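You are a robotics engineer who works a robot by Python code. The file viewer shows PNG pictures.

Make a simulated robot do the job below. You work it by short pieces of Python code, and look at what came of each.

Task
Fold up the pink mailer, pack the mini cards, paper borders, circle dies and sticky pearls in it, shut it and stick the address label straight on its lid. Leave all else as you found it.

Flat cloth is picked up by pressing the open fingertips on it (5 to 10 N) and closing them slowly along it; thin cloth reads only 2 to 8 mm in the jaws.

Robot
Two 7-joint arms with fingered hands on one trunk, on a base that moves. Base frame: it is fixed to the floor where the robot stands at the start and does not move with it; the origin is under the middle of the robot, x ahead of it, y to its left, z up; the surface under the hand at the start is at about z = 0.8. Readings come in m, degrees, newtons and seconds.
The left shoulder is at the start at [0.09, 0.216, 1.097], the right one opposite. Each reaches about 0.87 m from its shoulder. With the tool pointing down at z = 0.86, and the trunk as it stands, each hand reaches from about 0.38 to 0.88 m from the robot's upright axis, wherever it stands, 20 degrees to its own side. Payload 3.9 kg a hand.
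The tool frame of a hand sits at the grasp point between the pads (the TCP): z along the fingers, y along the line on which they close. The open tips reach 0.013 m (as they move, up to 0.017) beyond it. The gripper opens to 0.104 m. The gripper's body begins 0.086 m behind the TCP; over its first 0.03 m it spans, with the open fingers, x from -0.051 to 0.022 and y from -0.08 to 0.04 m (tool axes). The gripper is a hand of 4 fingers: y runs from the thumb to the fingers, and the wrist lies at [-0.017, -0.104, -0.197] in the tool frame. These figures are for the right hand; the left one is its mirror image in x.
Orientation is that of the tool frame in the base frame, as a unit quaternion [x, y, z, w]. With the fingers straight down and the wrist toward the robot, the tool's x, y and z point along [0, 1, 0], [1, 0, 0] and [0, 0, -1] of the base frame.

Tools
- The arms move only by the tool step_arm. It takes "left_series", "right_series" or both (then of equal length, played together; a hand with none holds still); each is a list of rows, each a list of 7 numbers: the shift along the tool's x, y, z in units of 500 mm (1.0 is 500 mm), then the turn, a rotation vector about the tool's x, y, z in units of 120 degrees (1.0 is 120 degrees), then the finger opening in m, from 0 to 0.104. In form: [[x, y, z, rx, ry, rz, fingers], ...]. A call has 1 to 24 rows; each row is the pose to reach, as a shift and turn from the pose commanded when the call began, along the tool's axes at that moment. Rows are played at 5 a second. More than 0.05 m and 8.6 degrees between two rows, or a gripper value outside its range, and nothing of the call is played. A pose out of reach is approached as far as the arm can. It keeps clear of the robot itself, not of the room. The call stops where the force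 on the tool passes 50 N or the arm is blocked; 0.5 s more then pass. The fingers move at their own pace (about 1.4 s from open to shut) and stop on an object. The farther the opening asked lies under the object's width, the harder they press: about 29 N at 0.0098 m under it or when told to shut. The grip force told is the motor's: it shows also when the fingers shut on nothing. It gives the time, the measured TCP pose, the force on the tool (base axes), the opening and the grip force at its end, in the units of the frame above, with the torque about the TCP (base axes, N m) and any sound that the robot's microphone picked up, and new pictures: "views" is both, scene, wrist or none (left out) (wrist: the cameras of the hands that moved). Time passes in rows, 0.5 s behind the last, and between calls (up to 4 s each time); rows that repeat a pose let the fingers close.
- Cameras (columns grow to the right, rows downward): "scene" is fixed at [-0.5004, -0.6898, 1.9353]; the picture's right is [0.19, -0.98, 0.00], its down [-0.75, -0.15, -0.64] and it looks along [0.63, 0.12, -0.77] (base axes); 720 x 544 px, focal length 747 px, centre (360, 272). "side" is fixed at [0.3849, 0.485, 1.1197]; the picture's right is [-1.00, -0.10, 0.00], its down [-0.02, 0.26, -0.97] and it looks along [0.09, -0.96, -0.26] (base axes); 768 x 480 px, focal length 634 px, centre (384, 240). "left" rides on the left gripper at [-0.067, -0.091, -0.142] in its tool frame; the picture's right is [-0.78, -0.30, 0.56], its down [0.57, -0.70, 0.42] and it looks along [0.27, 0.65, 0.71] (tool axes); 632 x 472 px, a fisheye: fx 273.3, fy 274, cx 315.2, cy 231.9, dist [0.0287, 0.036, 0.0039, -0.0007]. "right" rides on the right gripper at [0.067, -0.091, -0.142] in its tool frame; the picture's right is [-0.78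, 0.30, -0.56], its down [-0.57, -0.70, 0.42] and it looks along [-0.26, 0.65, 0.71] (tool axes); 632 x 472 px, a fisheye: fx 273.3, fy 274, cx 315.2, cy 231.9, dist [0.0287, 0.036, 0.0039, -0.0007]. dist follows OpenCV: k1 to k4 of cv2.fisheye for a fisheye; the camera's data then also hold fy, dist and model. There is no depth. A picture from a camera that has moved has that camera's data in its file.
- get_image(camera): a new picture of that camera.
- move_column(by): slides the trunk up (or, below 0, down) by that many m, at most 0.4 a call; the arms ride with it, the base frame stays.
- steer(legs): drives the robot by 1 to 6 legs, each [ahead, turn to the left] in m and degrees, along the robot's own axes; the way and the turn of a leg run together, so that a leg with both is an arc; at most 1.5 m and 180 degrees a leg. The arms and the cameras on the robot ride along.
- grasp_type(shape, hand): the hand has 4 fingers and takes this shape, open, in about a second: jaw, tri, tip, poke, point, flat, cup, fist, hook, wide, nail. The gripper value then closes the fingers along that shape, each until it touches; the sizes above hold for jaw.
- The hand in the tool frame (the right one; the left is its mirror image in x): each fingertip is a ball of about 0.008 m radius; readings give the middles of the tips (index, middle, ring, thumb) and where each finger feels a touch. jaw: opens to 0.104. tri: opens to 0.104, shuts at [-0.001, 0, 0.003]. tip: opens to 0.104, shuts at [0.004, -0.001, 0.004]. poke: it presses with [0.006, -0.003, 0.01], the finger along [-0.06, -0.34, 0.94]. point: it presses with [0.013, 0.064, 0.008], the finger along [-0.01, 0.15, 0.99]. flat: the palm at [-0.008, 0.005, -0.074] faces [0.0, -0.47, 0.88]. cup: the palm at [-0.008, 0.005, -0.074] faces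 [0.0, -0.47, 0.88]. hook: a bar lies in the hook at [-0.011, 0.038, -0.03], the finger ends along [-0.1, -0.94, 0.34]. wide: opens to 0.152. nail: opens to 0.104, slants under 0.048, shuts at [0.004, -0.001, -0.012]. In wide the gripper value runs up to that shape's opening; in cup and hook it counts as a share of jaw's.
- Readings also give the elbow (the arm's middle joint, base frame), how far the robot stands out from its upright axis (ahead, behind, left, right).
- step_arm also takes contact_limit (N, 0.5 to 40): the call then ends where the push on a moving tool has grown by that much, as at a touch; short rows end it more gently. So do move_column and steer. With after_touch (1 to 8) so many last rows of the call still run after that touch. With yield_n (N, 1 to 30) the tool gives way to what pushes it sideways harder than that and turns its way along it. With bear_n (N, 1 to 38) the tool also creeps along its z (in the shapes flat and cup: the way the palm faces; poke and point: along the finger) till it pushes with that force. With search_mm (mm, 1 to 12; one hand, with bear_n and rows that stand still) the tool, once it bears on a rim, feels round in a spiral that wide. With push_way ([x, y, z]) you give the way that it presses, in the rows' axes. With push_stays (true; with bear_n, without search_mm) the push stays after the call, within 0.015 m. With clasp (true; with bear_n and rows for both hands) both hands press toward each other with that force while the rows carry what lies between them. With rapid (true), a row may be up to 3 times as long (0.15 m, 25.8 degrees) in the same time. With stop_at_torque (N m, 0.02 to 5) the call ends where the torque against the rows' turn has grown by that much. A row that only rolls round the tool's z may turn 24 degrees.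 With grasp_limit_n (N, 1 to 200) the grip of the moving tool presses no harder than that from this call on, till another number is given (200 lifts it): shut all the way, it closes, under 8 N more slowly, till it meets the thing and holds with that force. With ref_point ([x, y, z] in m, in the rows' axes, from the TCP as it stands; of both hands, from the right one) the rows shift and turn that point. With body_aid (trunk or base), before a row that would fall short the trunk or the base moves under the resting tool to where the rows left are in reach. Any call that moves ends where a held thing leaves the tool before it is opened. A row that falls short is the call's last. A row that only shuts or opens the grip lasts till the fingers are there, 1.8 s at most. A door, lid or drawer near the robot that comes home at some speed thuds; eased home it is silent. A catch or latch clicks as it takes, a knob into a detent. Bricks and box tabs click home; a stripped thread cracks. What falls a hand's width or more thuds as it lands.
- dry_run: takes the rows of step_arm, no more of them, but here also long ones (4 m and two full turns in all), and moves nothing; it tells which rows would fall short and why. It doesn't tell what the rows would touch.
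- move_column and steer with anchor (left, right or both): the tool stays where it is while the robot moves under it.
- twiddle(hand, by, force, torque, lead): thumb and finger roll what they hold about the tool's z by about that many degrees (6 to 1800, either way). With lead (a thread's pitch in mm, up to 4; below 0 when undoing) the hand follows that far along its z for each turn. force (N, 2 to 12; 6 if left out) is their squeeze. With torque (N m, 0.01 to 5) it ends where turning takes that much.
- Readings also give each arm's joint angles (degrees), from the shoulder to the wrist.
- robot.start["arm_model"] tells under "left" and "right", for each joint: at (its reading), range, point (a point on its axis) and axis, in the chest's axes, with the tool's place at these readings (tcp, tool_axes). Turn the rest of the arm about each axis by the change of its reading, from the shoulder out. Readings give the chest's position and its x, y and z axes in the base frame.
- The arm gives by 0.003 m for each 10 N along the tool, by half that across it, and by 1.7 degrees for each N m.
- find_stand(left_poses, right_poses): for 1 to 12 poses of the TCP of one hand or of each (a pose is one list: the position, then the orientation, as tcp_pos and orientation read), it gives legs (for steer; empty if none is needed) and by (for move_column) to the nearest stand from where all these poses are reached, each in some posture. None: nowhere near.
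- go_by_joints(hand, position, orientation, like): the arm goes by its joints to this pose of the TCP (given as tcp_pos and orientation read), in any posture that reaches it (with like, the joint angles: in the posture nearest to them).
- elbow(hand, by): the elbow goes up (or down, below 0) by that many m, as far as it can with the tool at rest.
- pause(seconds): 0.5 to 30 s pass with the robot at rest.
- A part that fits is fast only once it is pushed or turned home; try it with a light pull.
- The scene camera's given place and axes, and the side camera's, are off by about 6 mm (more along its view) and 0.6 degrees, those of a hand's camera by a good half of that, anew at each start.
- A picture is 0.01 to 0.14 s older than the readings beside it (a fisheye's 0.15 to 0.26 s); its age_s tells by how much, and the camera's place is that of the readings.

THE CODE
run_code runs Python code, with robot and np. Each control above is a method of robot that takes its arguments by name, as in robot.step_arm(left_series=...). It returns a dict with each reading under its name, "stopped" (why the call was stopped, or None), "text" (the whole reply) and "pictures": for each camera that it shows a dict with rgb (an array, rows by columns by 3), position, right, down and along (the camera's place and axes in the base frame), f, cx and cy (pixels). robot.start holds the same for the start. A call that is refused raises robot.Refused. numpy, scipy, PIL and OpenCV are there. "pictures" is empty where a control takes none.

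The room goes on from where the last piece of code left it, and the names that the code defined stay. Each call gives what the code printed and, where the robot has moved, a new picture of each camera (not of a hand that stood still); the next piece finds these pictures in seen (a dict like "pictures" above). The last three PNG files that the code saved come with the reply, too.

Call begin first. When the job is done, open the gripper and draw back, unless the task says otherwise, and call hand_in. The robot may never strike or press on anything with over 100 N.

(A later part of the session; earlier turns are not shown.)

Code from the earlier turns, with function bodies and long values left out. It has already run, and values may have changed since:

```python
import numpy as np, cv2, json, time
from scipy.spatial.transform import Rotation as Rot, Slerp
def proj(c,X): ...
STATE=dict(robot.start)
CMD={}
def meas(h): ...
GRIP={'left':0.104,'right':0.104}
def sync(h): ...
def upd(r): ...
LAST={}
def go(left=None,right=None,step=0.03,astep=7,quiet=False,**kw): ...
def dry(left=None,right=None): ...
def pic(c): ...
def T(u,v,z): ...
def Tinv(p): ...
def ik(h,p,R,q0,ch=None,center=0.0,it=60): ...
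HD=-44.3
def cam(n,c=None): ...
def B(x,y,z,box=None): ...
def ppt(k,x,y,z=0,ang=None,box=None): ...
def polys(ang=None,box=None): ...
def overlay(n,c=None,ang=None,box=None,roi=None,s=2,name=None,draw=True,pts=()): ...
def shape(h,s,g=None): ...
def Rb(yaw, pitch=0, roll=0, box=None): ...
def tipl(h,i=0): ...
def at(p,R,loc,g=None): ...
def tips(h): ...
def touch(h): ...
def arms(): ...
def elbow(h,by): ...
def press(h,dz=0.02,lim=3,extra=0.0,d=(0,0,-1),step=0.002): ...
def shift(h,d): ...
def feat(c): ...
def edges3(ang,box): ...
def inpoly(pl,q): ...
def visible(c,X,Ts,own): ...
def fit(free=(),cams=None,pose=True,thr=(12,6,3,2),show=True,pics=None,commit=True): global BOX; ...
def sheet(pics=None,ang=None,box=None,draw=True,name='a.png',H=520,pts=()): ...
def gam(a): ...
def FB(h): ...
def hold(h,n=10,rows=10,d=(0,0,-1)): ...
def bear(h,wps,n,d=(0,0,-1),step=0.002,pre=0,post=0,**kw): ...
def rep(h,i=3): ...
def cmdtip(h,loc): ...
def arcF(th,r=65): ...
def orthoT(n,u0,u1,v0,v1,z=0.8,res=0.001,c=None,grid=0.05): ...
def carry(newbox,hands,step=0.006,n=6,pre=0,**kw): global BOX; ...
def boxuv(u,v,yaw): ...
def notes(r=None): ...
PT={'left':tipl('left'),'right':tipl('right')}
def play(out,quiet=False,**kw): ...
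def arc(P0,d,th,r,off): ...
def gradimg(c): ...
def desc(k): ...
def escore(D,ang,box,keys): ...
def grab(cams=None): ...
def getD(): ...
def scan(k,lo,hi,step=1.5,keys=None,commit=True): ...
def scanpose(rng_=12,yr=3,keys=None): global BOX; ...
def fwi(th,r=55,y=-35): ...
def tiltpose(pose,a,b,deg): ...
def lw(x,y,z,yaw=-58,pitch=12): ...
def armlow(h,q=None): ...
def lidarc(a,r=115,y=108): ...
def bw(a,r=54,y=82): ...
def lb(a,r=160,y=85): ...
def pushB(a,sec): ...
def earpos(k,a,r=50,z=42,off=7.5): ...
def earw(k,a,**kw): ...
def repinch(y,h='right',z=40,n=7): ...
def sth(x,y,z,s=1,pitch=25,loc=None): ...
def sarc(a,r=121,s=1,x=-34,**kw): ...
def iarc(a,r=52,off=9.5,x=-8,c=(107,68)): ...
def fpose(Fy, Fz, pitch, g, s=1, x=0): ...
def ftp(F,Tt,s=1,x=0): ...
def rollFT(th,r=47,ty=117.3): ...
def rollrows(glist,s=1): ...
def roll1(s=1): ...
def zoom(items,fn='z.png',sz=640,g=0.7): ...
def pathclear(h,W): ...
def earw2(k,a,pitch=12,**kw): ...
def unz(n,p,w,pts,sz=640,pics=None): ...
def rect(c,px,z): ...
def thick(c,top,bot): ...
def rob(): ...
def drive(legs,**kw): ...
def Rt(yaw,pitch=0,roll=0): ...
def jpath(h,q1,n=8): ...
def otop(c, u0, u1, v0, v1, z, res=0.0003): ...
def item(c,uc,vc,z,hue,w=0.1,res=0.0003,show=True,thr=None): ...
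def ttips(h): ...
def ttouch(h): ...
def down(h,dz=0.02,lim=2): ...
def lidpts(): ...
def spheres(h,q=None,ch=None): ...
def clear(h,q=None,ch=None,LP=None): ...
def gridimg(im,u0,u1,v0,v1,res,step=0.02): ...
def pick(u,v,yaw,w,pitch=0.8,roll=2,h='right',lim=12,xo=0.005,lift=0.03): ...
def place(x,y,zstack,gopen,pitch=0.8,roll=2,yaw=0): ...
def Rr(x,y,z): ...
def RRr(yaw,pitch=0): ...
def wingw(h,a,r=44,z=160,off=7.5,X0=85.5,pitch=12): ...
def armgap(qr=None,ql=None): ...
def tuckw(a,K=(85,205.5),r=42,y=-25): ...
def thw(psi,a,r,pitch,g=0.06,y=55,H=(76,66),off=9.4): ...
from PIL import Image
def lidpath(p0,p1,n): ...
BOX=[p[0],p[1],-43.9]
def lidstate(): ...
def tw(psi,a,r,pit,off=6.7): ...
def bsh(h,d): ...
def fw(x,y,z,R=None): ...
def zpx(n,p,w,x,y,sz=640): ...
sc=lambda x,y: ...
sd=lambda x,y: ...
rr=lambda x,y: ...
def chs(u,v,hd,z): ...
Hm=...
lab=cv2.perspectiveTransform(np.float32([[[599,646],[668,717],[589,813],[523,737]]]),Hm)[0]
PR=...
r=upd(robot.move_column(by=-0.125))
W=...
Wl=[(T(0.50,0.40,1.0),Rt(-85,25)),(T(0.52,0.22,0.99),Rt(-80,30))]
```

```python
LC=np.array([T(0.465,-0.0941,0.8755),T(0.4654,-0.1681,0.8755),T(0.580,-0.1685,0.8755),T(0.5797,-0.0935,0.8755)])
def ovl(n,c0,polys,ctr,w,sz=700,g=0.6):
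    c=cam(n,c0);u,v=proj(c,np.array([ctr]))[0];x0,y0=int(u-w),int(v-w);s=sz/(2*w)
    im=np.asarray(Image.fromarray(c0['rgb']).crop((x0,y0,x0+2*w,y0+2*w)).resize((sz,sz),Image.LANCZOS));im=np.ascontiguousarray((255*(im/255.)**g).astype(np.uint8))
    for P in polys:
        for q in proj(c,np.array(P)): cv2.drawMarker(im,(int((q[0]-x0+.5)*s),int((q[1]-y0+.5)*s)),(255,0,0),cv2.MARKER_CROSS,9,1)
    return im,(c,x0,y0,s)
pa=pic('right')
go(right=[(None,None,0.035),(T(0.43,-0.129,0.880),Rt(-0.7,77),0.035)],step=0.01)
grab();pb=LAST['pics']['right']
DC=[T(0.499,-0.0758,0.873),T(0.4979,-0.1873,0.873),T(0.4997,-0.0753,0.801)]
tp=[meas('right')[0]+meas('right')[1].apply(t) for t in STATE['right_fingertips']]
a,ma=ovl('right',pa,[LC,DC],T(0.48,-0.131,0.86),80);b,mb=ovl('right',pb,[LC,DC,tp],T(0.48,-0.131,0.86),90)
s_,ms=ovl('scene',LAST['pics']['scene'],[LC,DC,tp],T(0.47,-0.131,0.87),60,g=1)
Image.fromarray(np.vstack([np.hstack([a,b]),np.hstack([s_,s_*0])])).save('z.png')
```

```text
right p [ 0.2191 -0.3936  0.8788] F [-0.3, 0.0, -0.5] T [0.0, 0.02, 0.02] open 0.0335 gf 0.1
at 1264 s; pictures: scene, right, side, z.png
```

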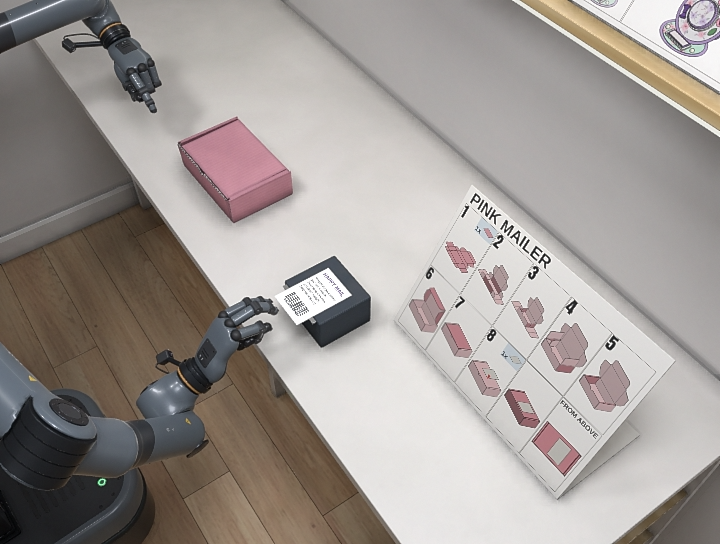

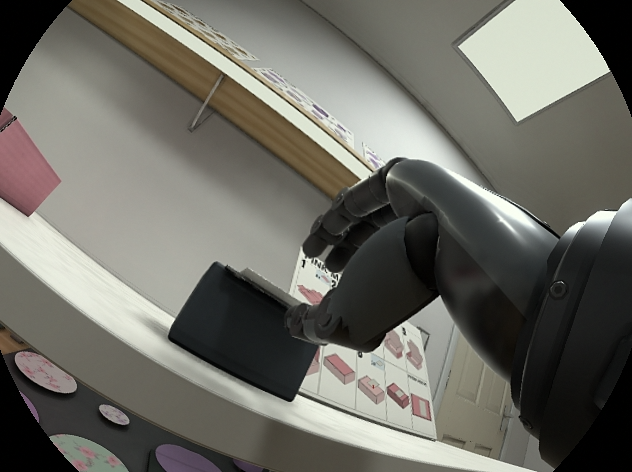

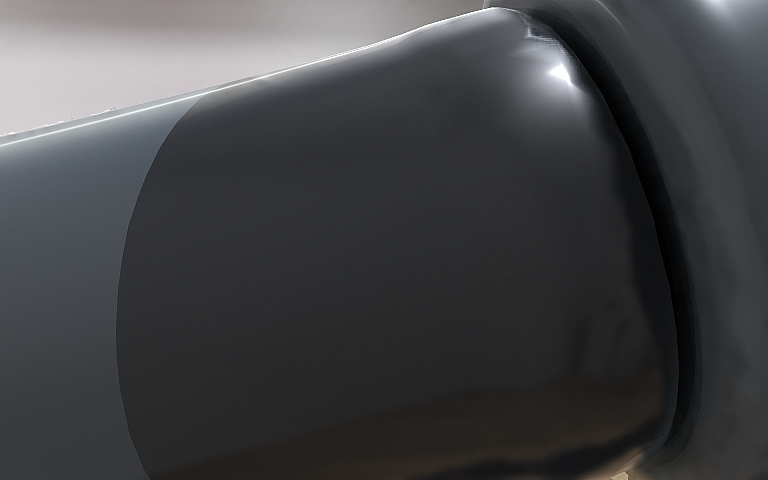

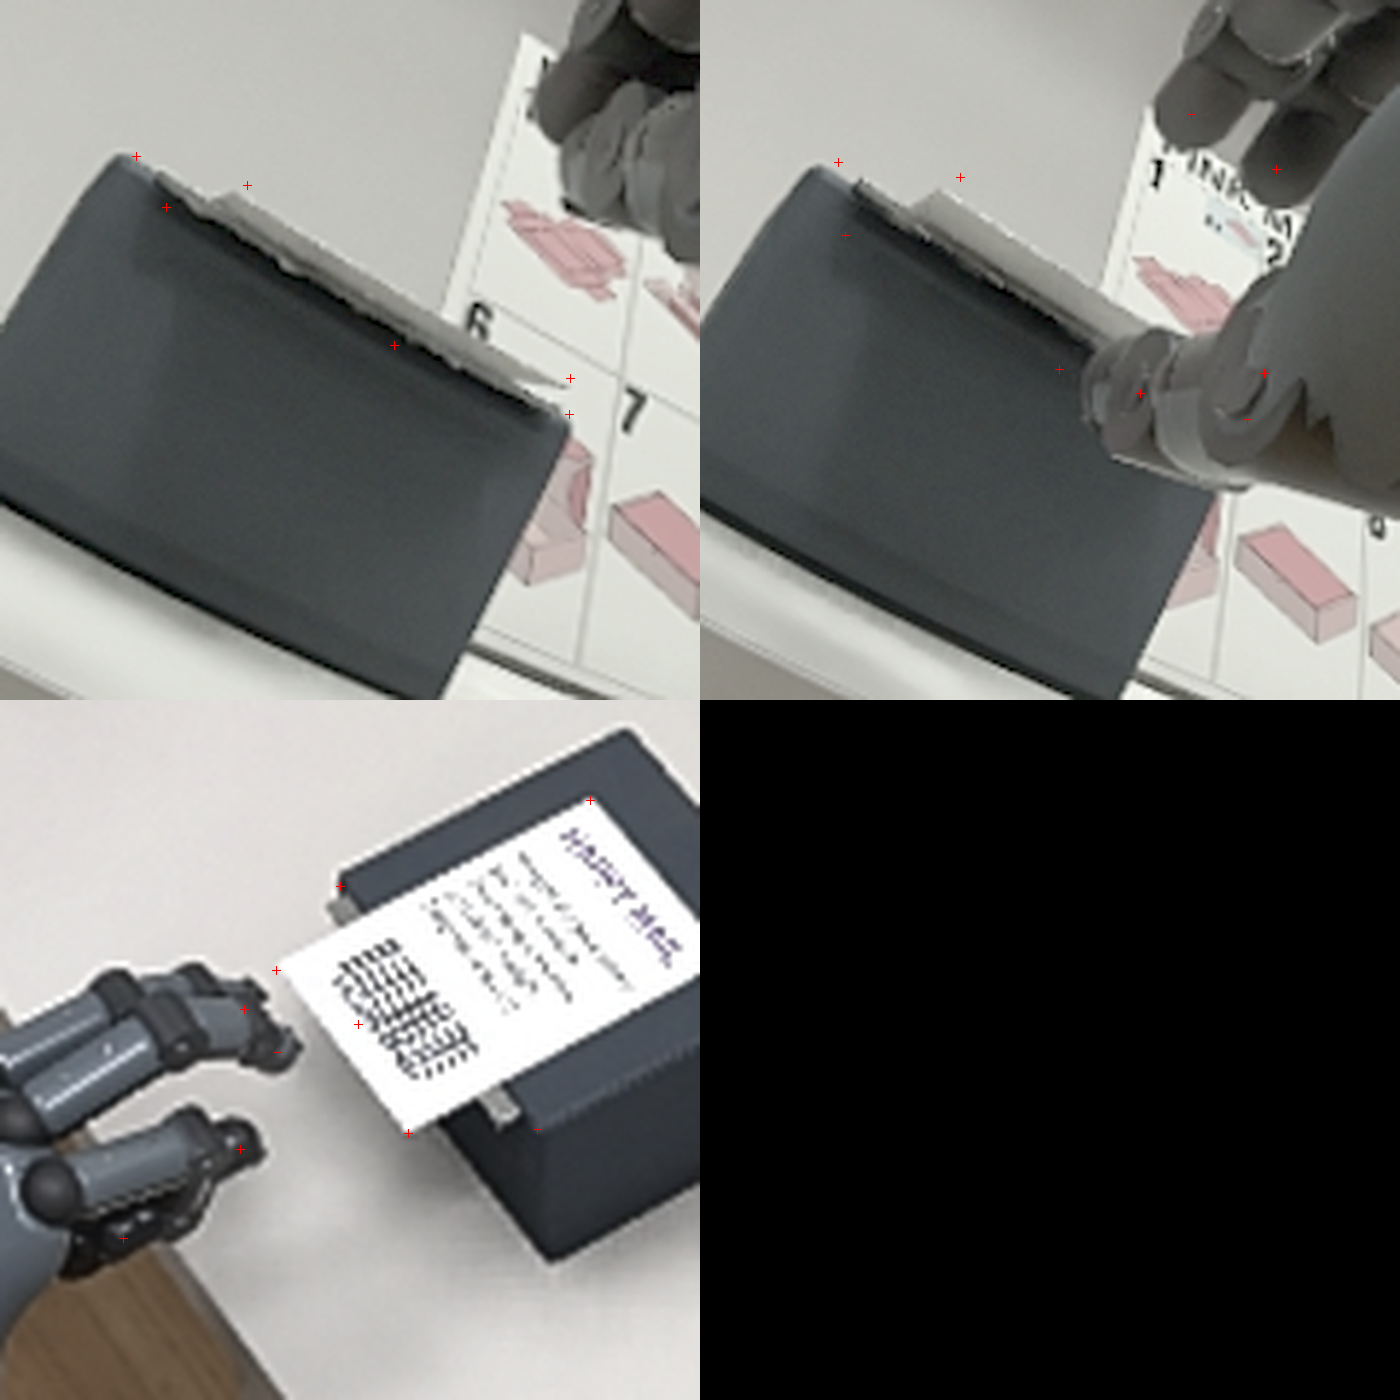

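```python
RG=Rt(-0.7,78)
go(right=(T(0.45,-0.130,0.874),RG,0.03),step=0.01,quiet=True)
go(right=(T(0.472,-0.130,0.8735),RG,0.03),step=0.004,contact_limit=1.5,quiet=True)
print(Tinv(meas('right')[0]).round(4),ttips('right'),STATE['right_contact_force'],ttouch('right'),LAST['r']['stopped'])
grab();LC[:,2]=0.873
tp=[meas('right')[0]+meas('right')[1].apply(t) for t in STATE['right_fingertips']]
b,mb=ovl('right',LAST['pics']['right'],[LC,DC,tp],T(0.48,-0.131,0.865),90)
s_,ms=ovl('scene',LAST['pics']['scene'],[LC,DC,tp],T(0.48,-0.131,0.87),50,g=1)
Image.fromarray(np.hstack([b,s_])).save('z.png')
```

```text
[ 0.4734 -0.1296  0.8735] [[ 0.4823 -0.1201  0.8946]
 [ 0.4822 -0.1405  0.8954]
 [ 0.4182 -0.1584  0.8779]
 [ 0.4717 -0.1293  0.8503]] [-0.4, 0.1, 0.5] None None
at 1266 s; pictures: scene, right, side, z.png
```

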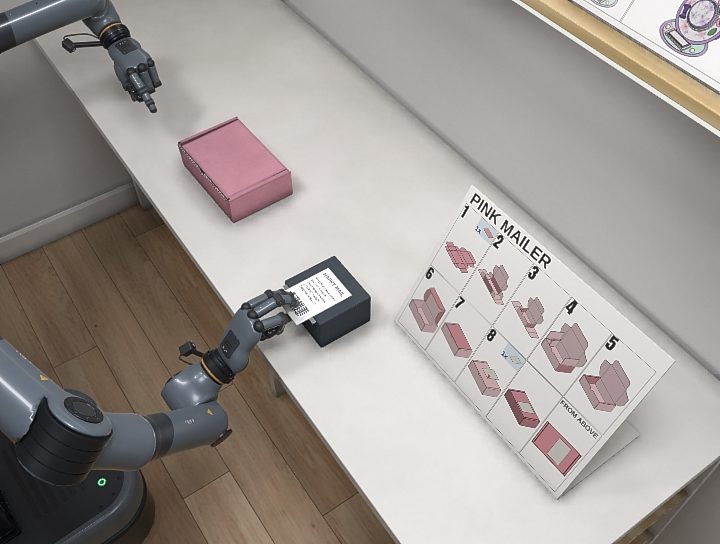

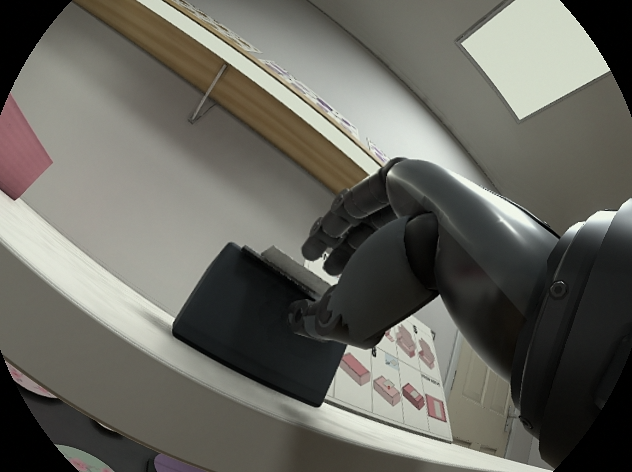

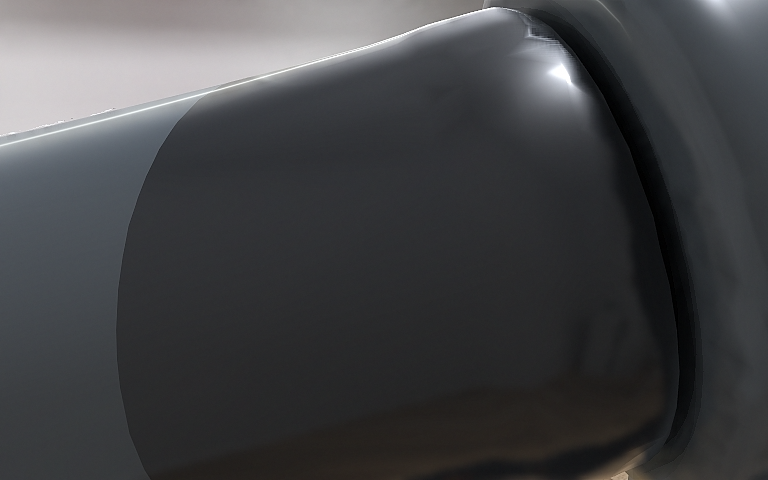

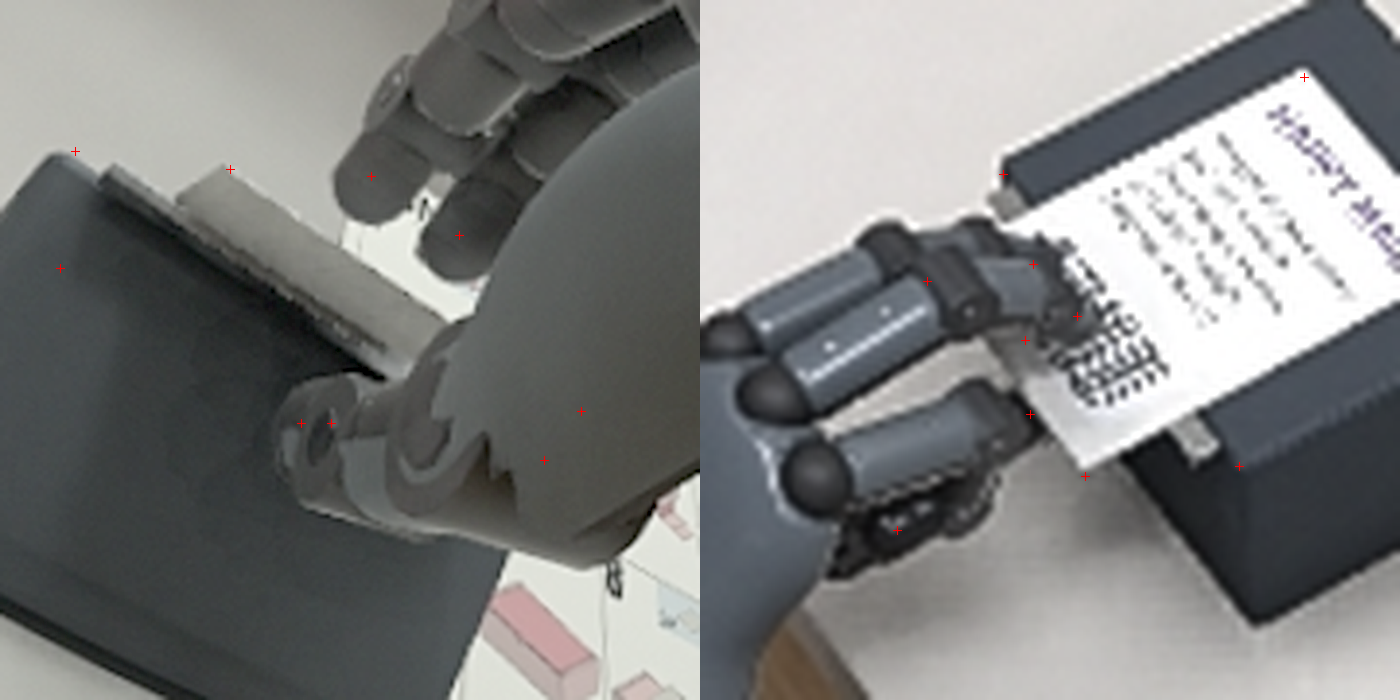

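```python
r=upd(robot.step_arm(right_series=[[0,0,0,0,0,0,0.0]]*3,grasp_limit_n=8));LAST['r']=r;GRIP['right']=0.0
print(r['text'][:1500])
print(ttips('right'),ttouch('right'))
grab()
tp=[meas('right')[0]+meas('right')[1].apply(t) for t in STATE['right_fingertips']]
b,mb=ovl('right',LAST['pics']['right'],[LC,DC,tp],T(0.48,-0.131,0.865),90)
s_,ms=ovl('scene',LAST['pics']['scene'],[LC,DC,tp],T(0.51,-0.131,0.87),60,g=1)
Image.fromarray(np.hstack([b,s_])).save('z.png')
```

```text
clock: 1268.4
left_tcp_pos: [0.6931, -0.0026, 0.9155]
left_orientation: [0.923, -0.318, -0.07, 0.204]
left_contact_force: [0.4, 0.2, 0.8]
left_mean force: [-0.01, 0.01, -0.14]
left_wrist_torque: [0.03, 0.01, -0.02]
left_opening: 0.0958
left_grip_force: 0.1
left_shape: point
left_fingertips: [[-0.0122, 0.063, -0.0003], [0.0109, -0.007, -0.0561], [0.0295, -0.0097, -0.0616], [-0.0179, 0.0298, -0.0256]]
left_joint angles: [49.8, 60.3, -32.6, 73.7, 129.8, -80.0, -71.7]
left_elbow: [0.5701, 0.3789, 1.0438]
right_tcp_pos: [0.2478, -0.423, 0.8736]
right_orientation: [0.717, 0.298, 0.24, 0.582]
right_contact_force: [-0.7, -0.6, 2.1]
right_mean force: [0.22, -0.06, 1.71]
right_wrist_torque: [-0.03, 0.01, -0.01]
right_opening: 0.0012
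right_grip_force: 8.1
right_shape: tri
right_fingertips: [[0.0073, 0.0084, 0.0048], [-0.0105, 0.0081, 0.004], [-0.03, -0.0073, -0.0598], [-0.0002, -0.0045, 0.0017]]
right_touch: [[0.0064, 0.0026, 0.0053], [-0.0113, 0.0035, 0.005], -, [0.0001, 0.0012, 0.0001]]
right_joint angles: [26.9, 85.8, -79.0, 97.7, -77.2, -81.4, 162.4]
right_elbow: [-0.1393, -0.2485, 1.0668]
right joints allow a turn about the tool's z of: [190.0, -110.0]
trunk travel left (down, up): [-0.555, 0.385]
robot x, y, heading: [0.0829, 0.2261, -40.6]
stands out: [0.667, 0.243, 0.51, 0.566]
chest position: [0.0807, 0.2277, 1.1023]
chest axes: [[0.7568, -0.6537, 0.0002], [0.6537, 0.7568, -0.0002], [0.0, 0.0003, 1.0]]
[[ 0.4793 -0.1223  0.8808]
 [ 0.4783 -0.1401  0.8807]
 [ 0.4124 -0.1588  0.8789]
 [ 0.4735 -0.1298  0.8688]] [[0.4786, -0.1232, 0.875], [0.4783, -0.1409, 0.876], None, [0.4732, -0.1295, 0.8748]]
at 1268 s; pictures: scene, right, side, z.png
```

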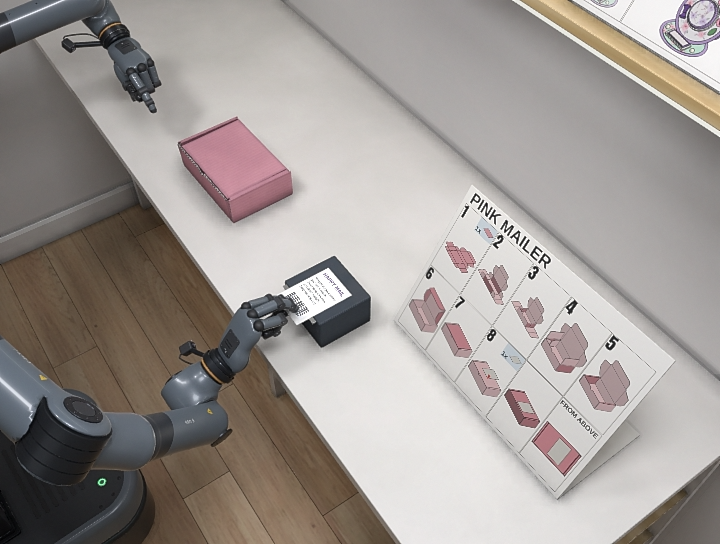

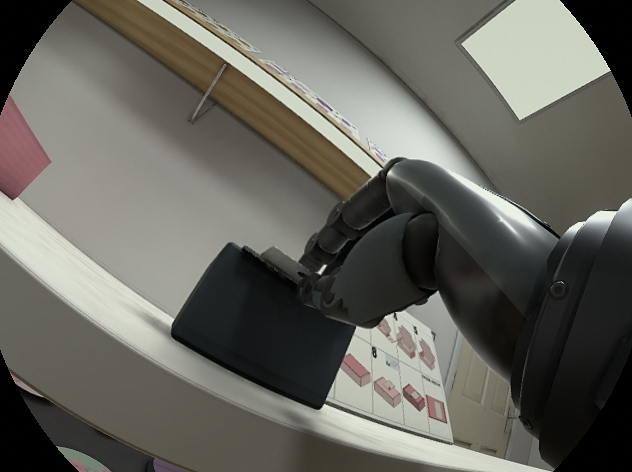

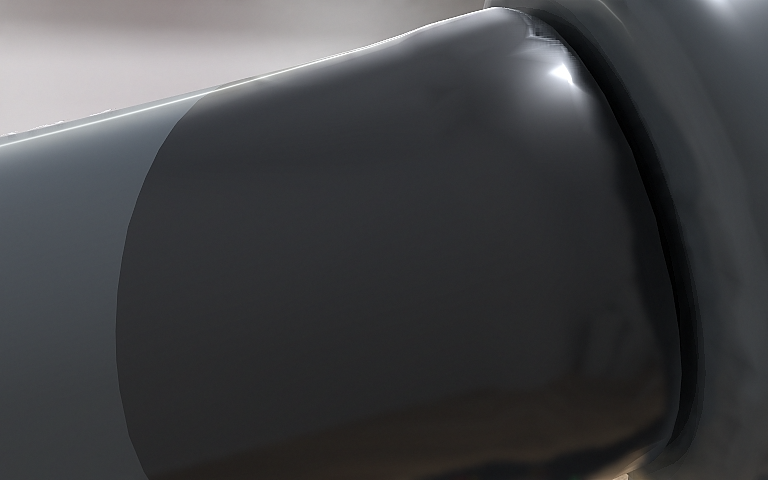

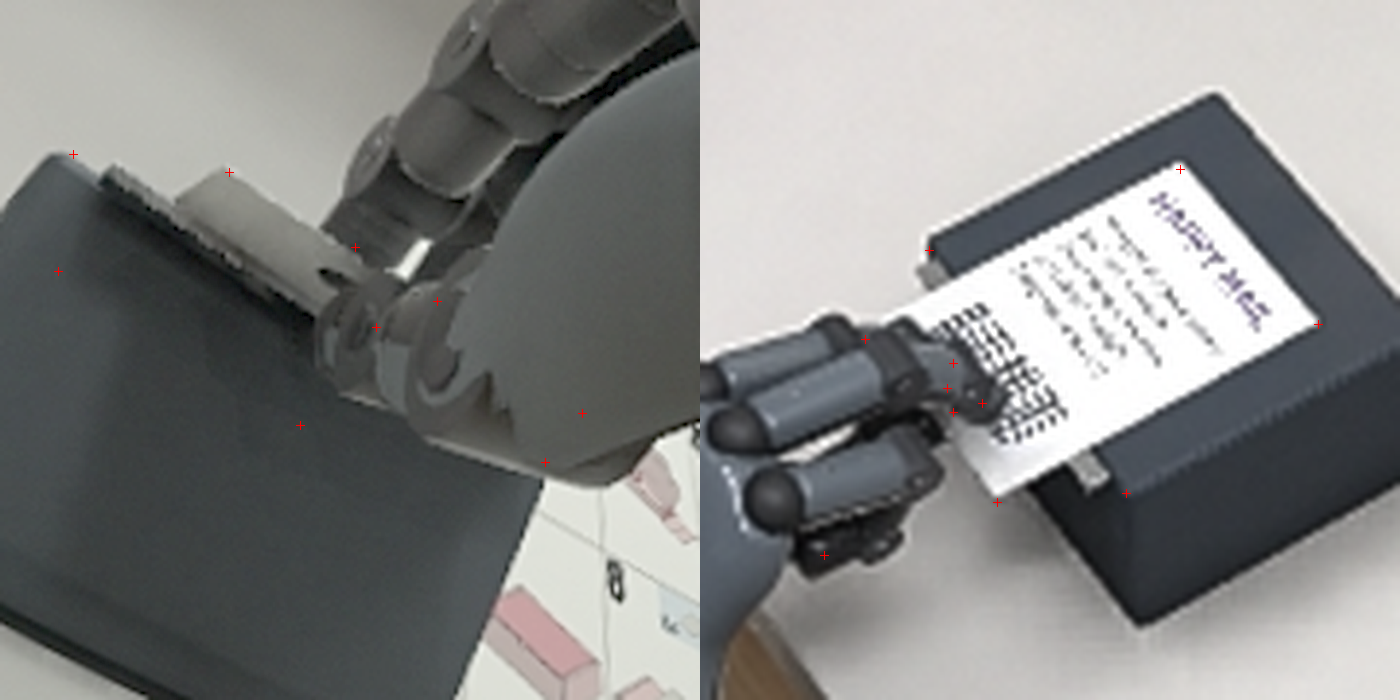

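```python
def tsh(h,d): return (CMD[h][0]+T(*(np.array(d)/1000))-T(0,0,0),None)
def FT(h): return (Tinv(np.array(STATE[h+'_contact_force']))).round(1)
sync('right')
for d in [(-1,0,4),(-2,0,5)]:
    go(right=tsh('right',d),step=0.0015,contact_limit=6,quiet=True)
    print(Tinv(meas('right')[0]).round(4),FT('right'),STATE['right_opening'],ttouch('right'),LAST['r']['stopped'])
    if LAST['r']['stopped']: break
grab()
tp=[meas('right')[0]+meas('right')[1].apply(t) for t in STATE['right_fingertips']]
b,mb=ovl('right',LAST['pics']['right'],[LC,DC,tp],T(0.48,-0.131,0.865),90)
s_,ms=ovl('scene',LAST['pics']['scene'],[LC,DC,tp],T(0.51,-0.131,0.87),60,g=1)
Image.fromarray(np.hstack([b,s_])).save('z.png')
```

```text
[ 0.4715 -0.1303  0.8767] [ 0.4 -0.1 -0.5] 0.0011 [[0.4767, -0.1224, 0.878], [0.4762, -0.1422, 0.8768], None, [0.473, -0.1306, 0.8762]] None
[ 0.4687 -0.1297  0.8823] [ 0.4 -0.   0.3] 0.001 [[0.4738, -0.1227, 0.8835], [0.4727, -0.1408, 0.8822], None, [0.4699, -0.1306, 0.8817]] None
at 1270 s; pictures: scene, right, side, z.png
```

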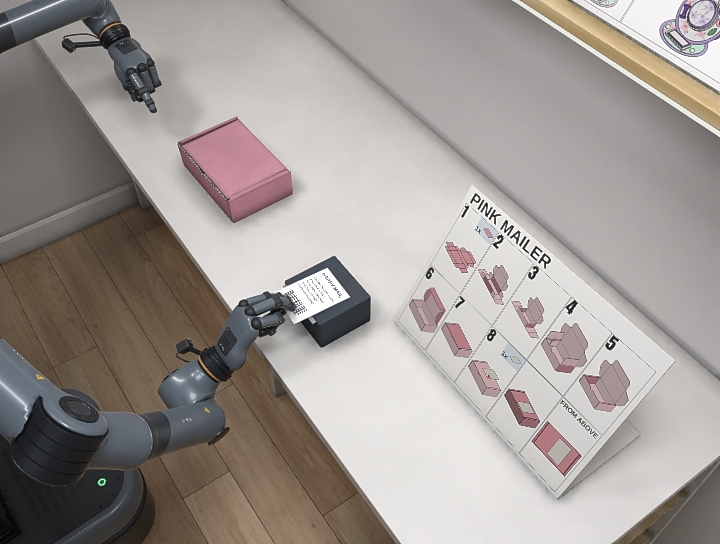

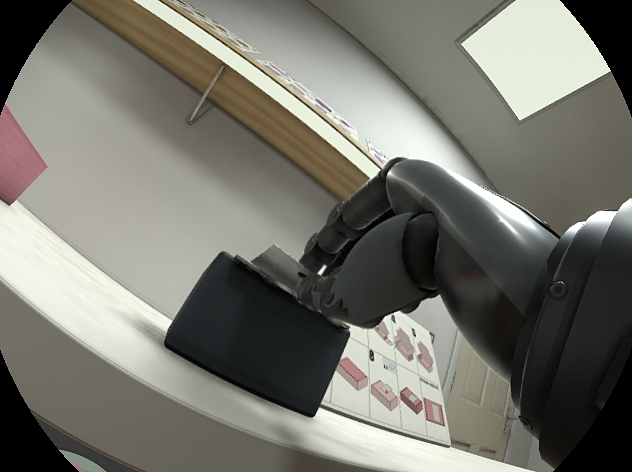

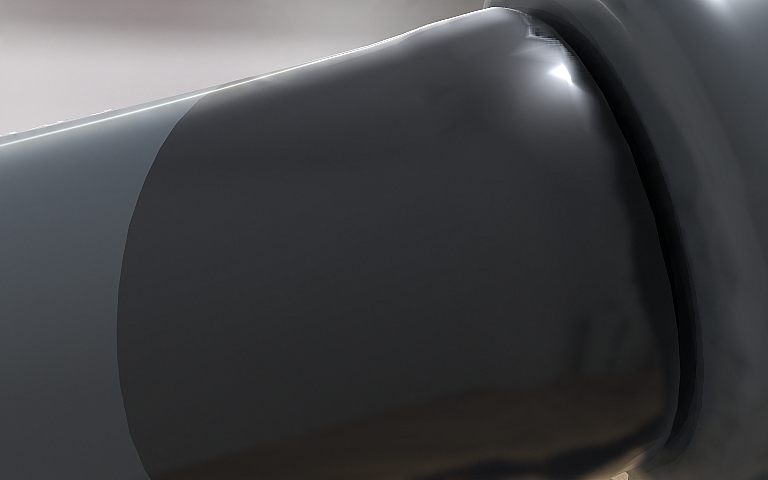

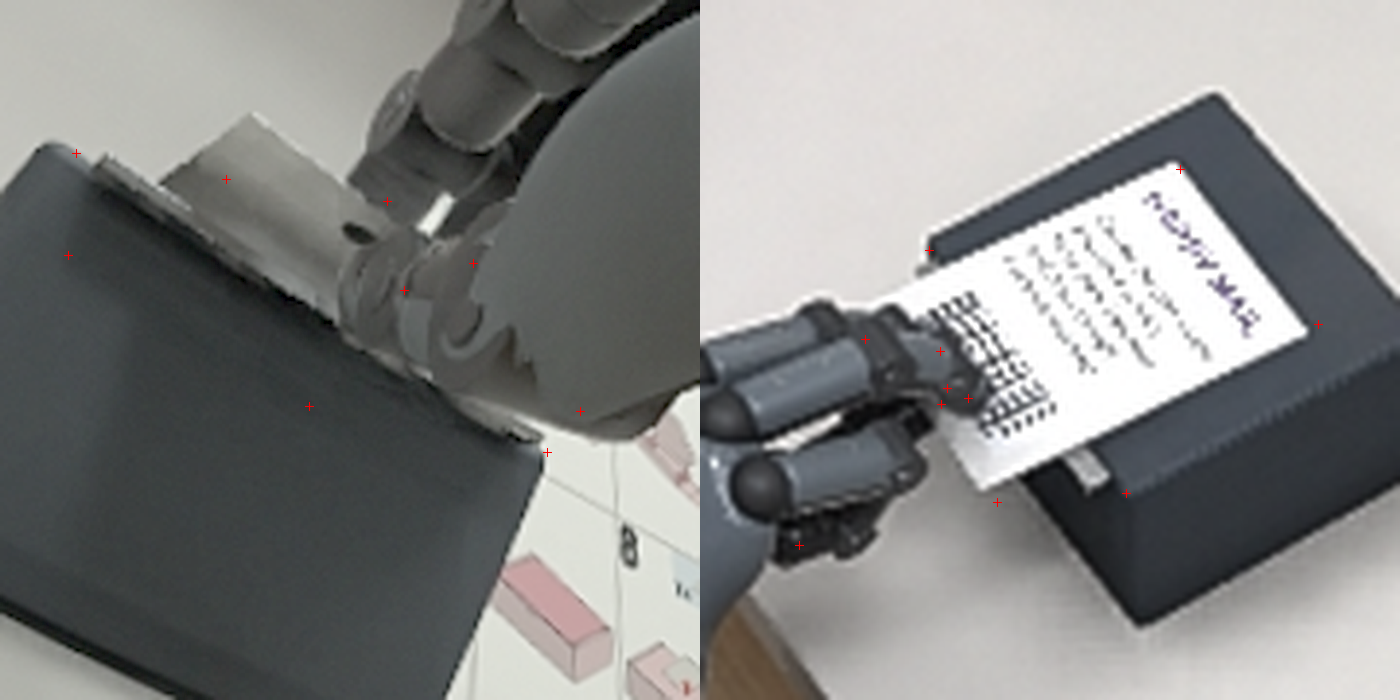

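```python
go(right=[tsh('right',(1,0,25)),tsh('right',(3,0,80))],step=0.005,quiet=True)
print(Tinv(meas('right')[0]).round(4),FT('right'),STATE['right_opening'],ttouch('right'),LAST['r']['stopped'],STATE['right_fingertips'],STATE['right_grip_force'])
grab()
p=meas('right')[0]+T(0.04,0,-0.01)-T(0,0,0)
zoom([('right',p,110),('scene',p,60),('left',p,40)],g=0.8)
```

```text
[ 0.4727 -0.1294  0.9632] [ 0.4  0.3 -0.9] 0.0003 [[0.4765, -0.1213, 0.9645], [0.4758, -0.1406, 0.9618], None, [0.4749, -0.1294, 0.9637]] None [[0.0073, 0.0065, 0.0035], [-0.0104, 0.0063, 0.0041], [-0.0302, -0.0036, -0.065], [0.0012, -0.0049, 0.0019]] 7.7
at 1274 s; pictures: scene, right, side, z.png
```

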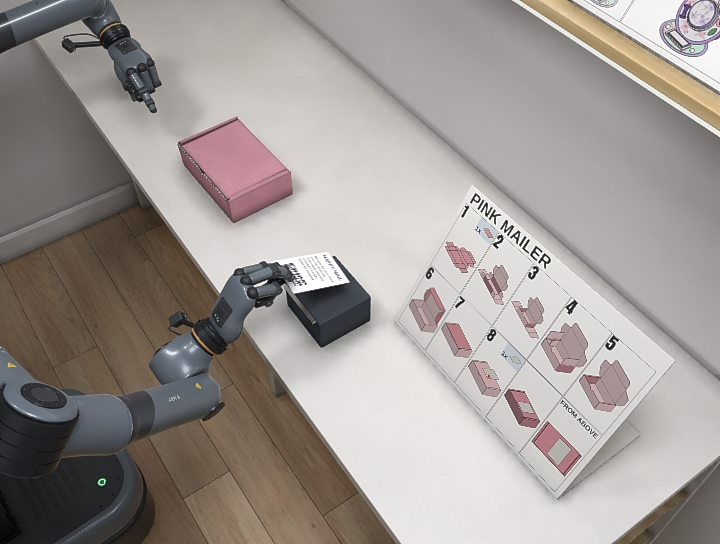

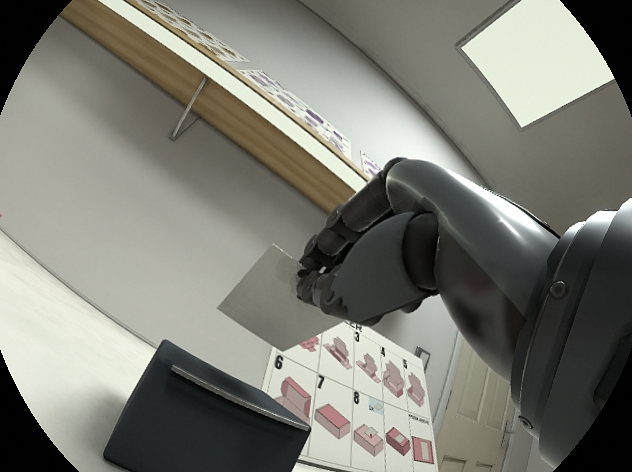

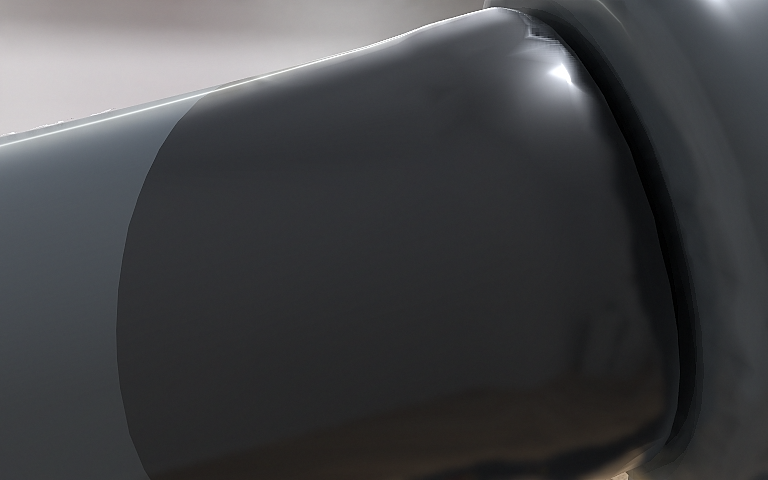

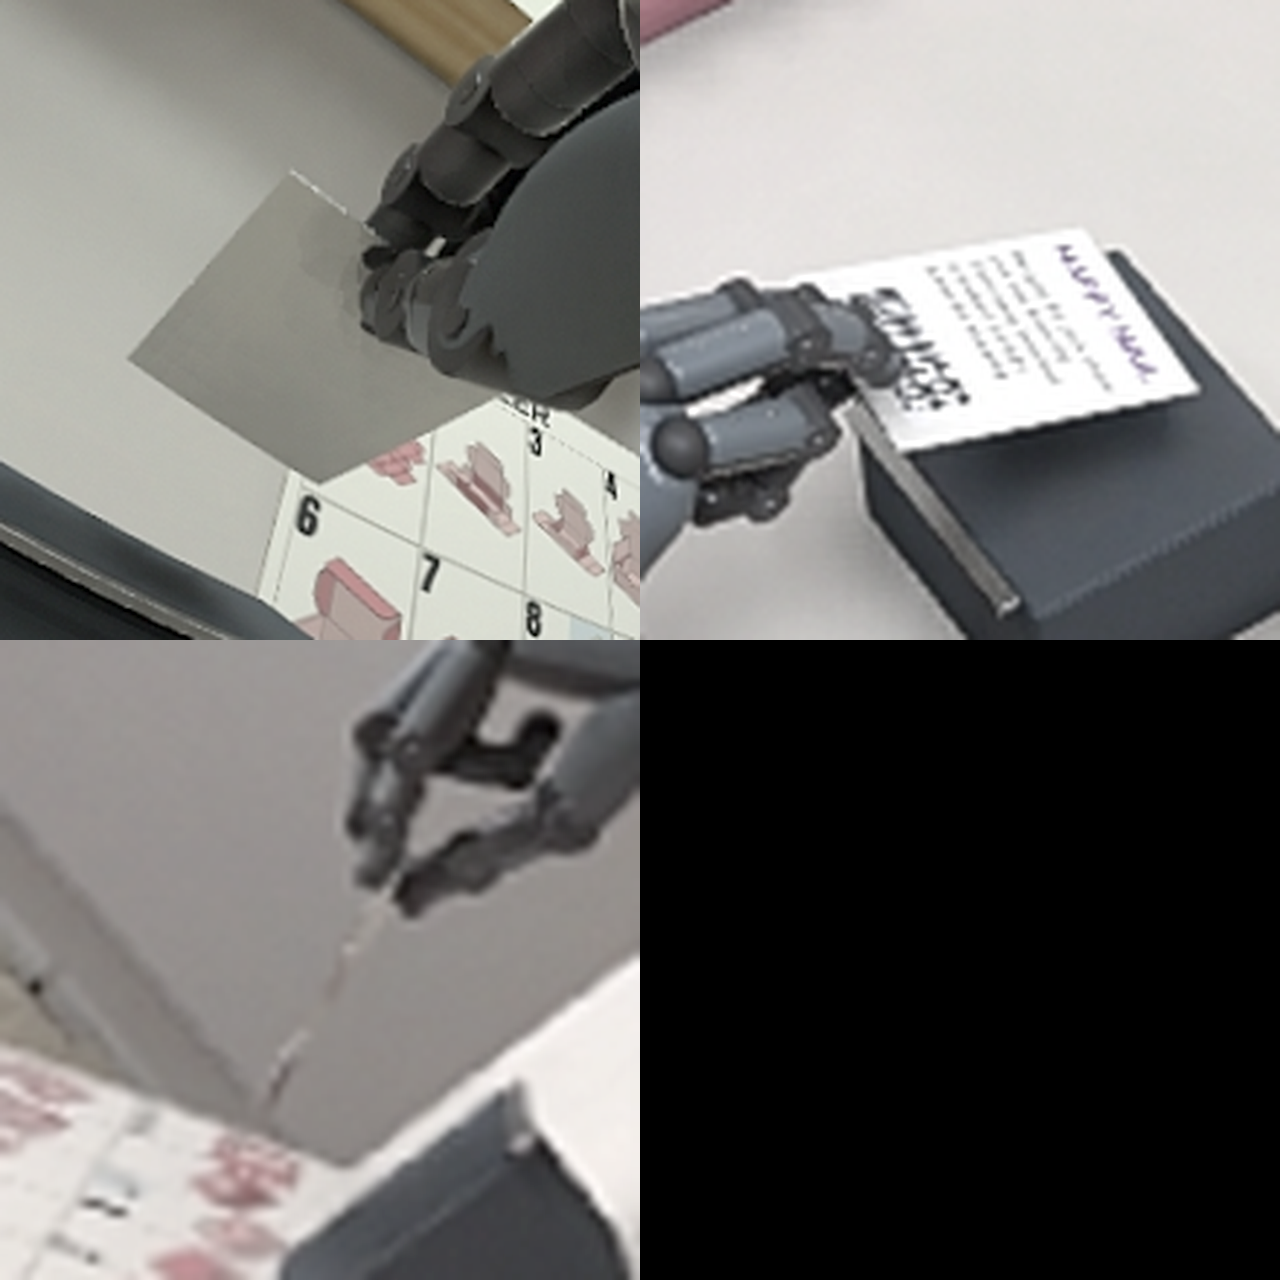

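```python
from scipy.optimize import least_squares
LL,LW=0.1147,0.0745
LM={'NL':np.array([-LL/2,LW/2,0]),'NR':np.array([-LL/2,-LW/2,0]),'FR':np.array([LL/2,-LW/2,0]),'FL':np.array([LL/2,LW/2,0])}
def labfit(obs,p0,R0,pts=()):
    def rs(x):
        R=R0*Rot.from_rotvec(x[3:]);p=p0+x[:3];o=[]
        for k,(c,u,v),w in obs: o+=list(w*(proj(c,np.array([p+R.apply(LM[k])]))[0]-[u,v]))
        for q in pts: o.append(R.inv().apply(q-p)[2]*1000)
        return np.array(o)
    r=least_squares(rs,np.zeros(6));x=r.x;print('res',r.fun.round(1));return p0+x[:3],R0*Rot.from_rotvec(x[3:])
RT0=Rot.from_euler('z',HD,degrees=True)
sc=lambda x,y:zpx('scene',p,60,x-640,y); rr=lambda x,y:zpx('right',p,110,x,y)
obs=[('NL',rr(292,171),1),('FL',rr(129,358),1),('FR',rr(320,484),1),('FL',sc(1084,228),.7),('FR',sc(1201,394),.7),('NR',sc(902,452),.7)]
tc=[T(*t) for t in ttouch('right') if t is not None]
lp,lR=labfit(obs,p,RT0*Rot.from_euler('y',25,degrees=True),pts=[np.mean(tc,0)])
print(Tinv(lp).round(4),(RT0.inv()*lR).as_euler('ZYX',degrees=True).round(1))
for t in tc: print((lR.inv().apply(t-lp)*1000).round(1))
hp,hR=meas('right');LIN=(hR.inv().apply(lp-hp),hR.inv()*lR)
```

```text
res [ 0.3 -0.6  0.3  0.5 -0.5 -0.5  0.9  0.5  0.3 -0.3  0.1 -0.   0.8]
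[ 0.5234 -0.1342  0.9439] [-3.4 21.2  3.9]
[-51.8  10.2   1.3]
[-50.5  -9.2   0.3]
[-52.6   2.    0.7]
at 1274 s; pictures: none, as the robot has not moved
```

```python
def RBX(): return Rot.from_euler('z',BOX[2],degrees=True)
def labhand(far,tilt,yaw=0,roll=0):
    # far: box-frame mm of the middle of the label's far edge
    Rl=RBX()*Rot.from_euler('ZYX',[yaw,tilt,roll],degrees=True);c=B(*far)-Rl.apply([LL/2,0,0])
    Rh=Rl*LIN[1].inv();return (c-Rh.apply(LIN[0]),Rh,0.0)
w1=labhand((60,-20,110),24)
W=[(T(0.48,-0.05,0.97),None,0.0),(T(0.51,0.1,0.975),w1[1],0.0),w1]
pathclear('right',[(W[0][0],CMD['right'][1])]+W[1:]+[labhand((60,-20,67),24)])
RLp=Rb(-72,10)
Wl=[at(B(30,150,190),Rb(-78,18),PT['left']),at(B(55,90,150),RLp,PT['left']),at(B(52,-20,76),RLp,PT['left'])]
pathclear('left',Wl);print(dry(left=Wl)['text'][:300])
go(right=W,step=0.02,astep=3)
print(STATE['right_opening'],touch('right'),STATE['right_joint angles'])
go(left=Wl[:2],step=0.03);print(armgap())
```

```text
[31, 90, -72, 116, -68, -77, 145] err 0.000 mg 27 {'disp': 0.084, 'sheet': 0.314, 'box': 0.224, 'table': 0.114, 'wall': 0.626}
[40, 69, -72, 114, -64, -69, 124] err 0.000 mg 30 {'disp': 0.11, 'sheet': 0.349, 'box': 0.143, 'table': 0.126, 'wall': 0.595}
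[49, 37, -75, 93, -61, -72, 111] err 0.000 mg 43 {'disp': 0.141, 'sheet': 0.38, 'box': 0.075, 'table': -0.011, 'wall': 0.559}
[48, 34, -78, 87, -64, -73, 117] err 0.000 mg 42 {'disp': 0.143, 'sheet': 0.38, 'box': 0.051, 'table': -0.051, 'wall': 0.559}
[89, 31, -17, 5, 89, -95, -85] err 0.015 mg 3 {'disp': 0.614, 'sheet': 0.761, 'box': 0.222, 'table': 0.224, 'wall': 0.396}
[88, 24, -21, 8, 84, -84, -76] err 0.000 mg 6 {'disp': 0.547, 'sheet': 0.687, 'box': 0.163, 'table': 0.201, 'wall': 0.366}
[90, 10, -21, 2, 84, -72, -78] err 0.036 mg 0 {'disp': 0.411, 'sheet': 0.557, 'box': 0.083, 'table': 0.147, 'wall': 0.36}
left hand would fall short: row 1 (row 1: the arm is stretched; short by 0.012 m and 1.0 degrees; another posture of the arm reaches the last pose; with body_aid the robot looks for a place from which the rows are in reach)
left fingertips at the last pose, as now bent (base frame): [[0.641, -0.26, 
right p [ 0.5712 -0.1935  0.9539] F [0.0, 0.2, -0.6] T [-0.03, -0.01, 0.01] open 0.0003 gf 7.9
0.0003 [[-41.8, -10.9, 154.1], [-40.7, -28.5, 155.2], None, [-41.1, -17.6, 154.4]] [49.2, 36.9, -75.7, 93.0, -61.1, -72.9, 111.7]
!! left off by 0.0684 m 10.9 deg
0104, 0.0063, 0.0041], [-0.0302, -0.0036, -0.065], [0.0003, -0.0047, 0.0021]]
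right_touch: [[0.0078, 0.001, 0.0031], [-0.0109, 0.0007, 0.0036], -, [-0.0001, 0.0003, 0.0031]]
right_joint angles: [50.1, 37.4, -76.1, 93.8, -59.8, -73.1, 111.2]
right_elbow: [0.0881, -0.2309, 0.9576]
left joints allow a turn about the tool's z of: [0.0, 0.0]
trunk travel left (down, up): [-0.548, 0.392]
robot x, y, heading: [0.0829, 0.226, -40.6]
stands out: [0.767, 0.243, 0.438, 0.407]
chest position: [0.0798, 0.228, 1.0966]
chest axes: [[0.7567, -0.6537, 0.0002], [0.6537, 0.7567, -0.0001], [-0.0001, 0.0002, 1.0]]
left p [ 0.7745 -0.0711  0.9672] F [1.0, 1.3, 0.1] T [-0.02, -0.04, -0.01] open 0.0958 gf 0.1
NOTE ['left hand out of reach, approached as far as the arm can: row 5 (row 5: the arm is stretched; short by 0.011 m and 1.0 degrees)']
0.195
at 1283 s; pictures: scene, right, left, side
```

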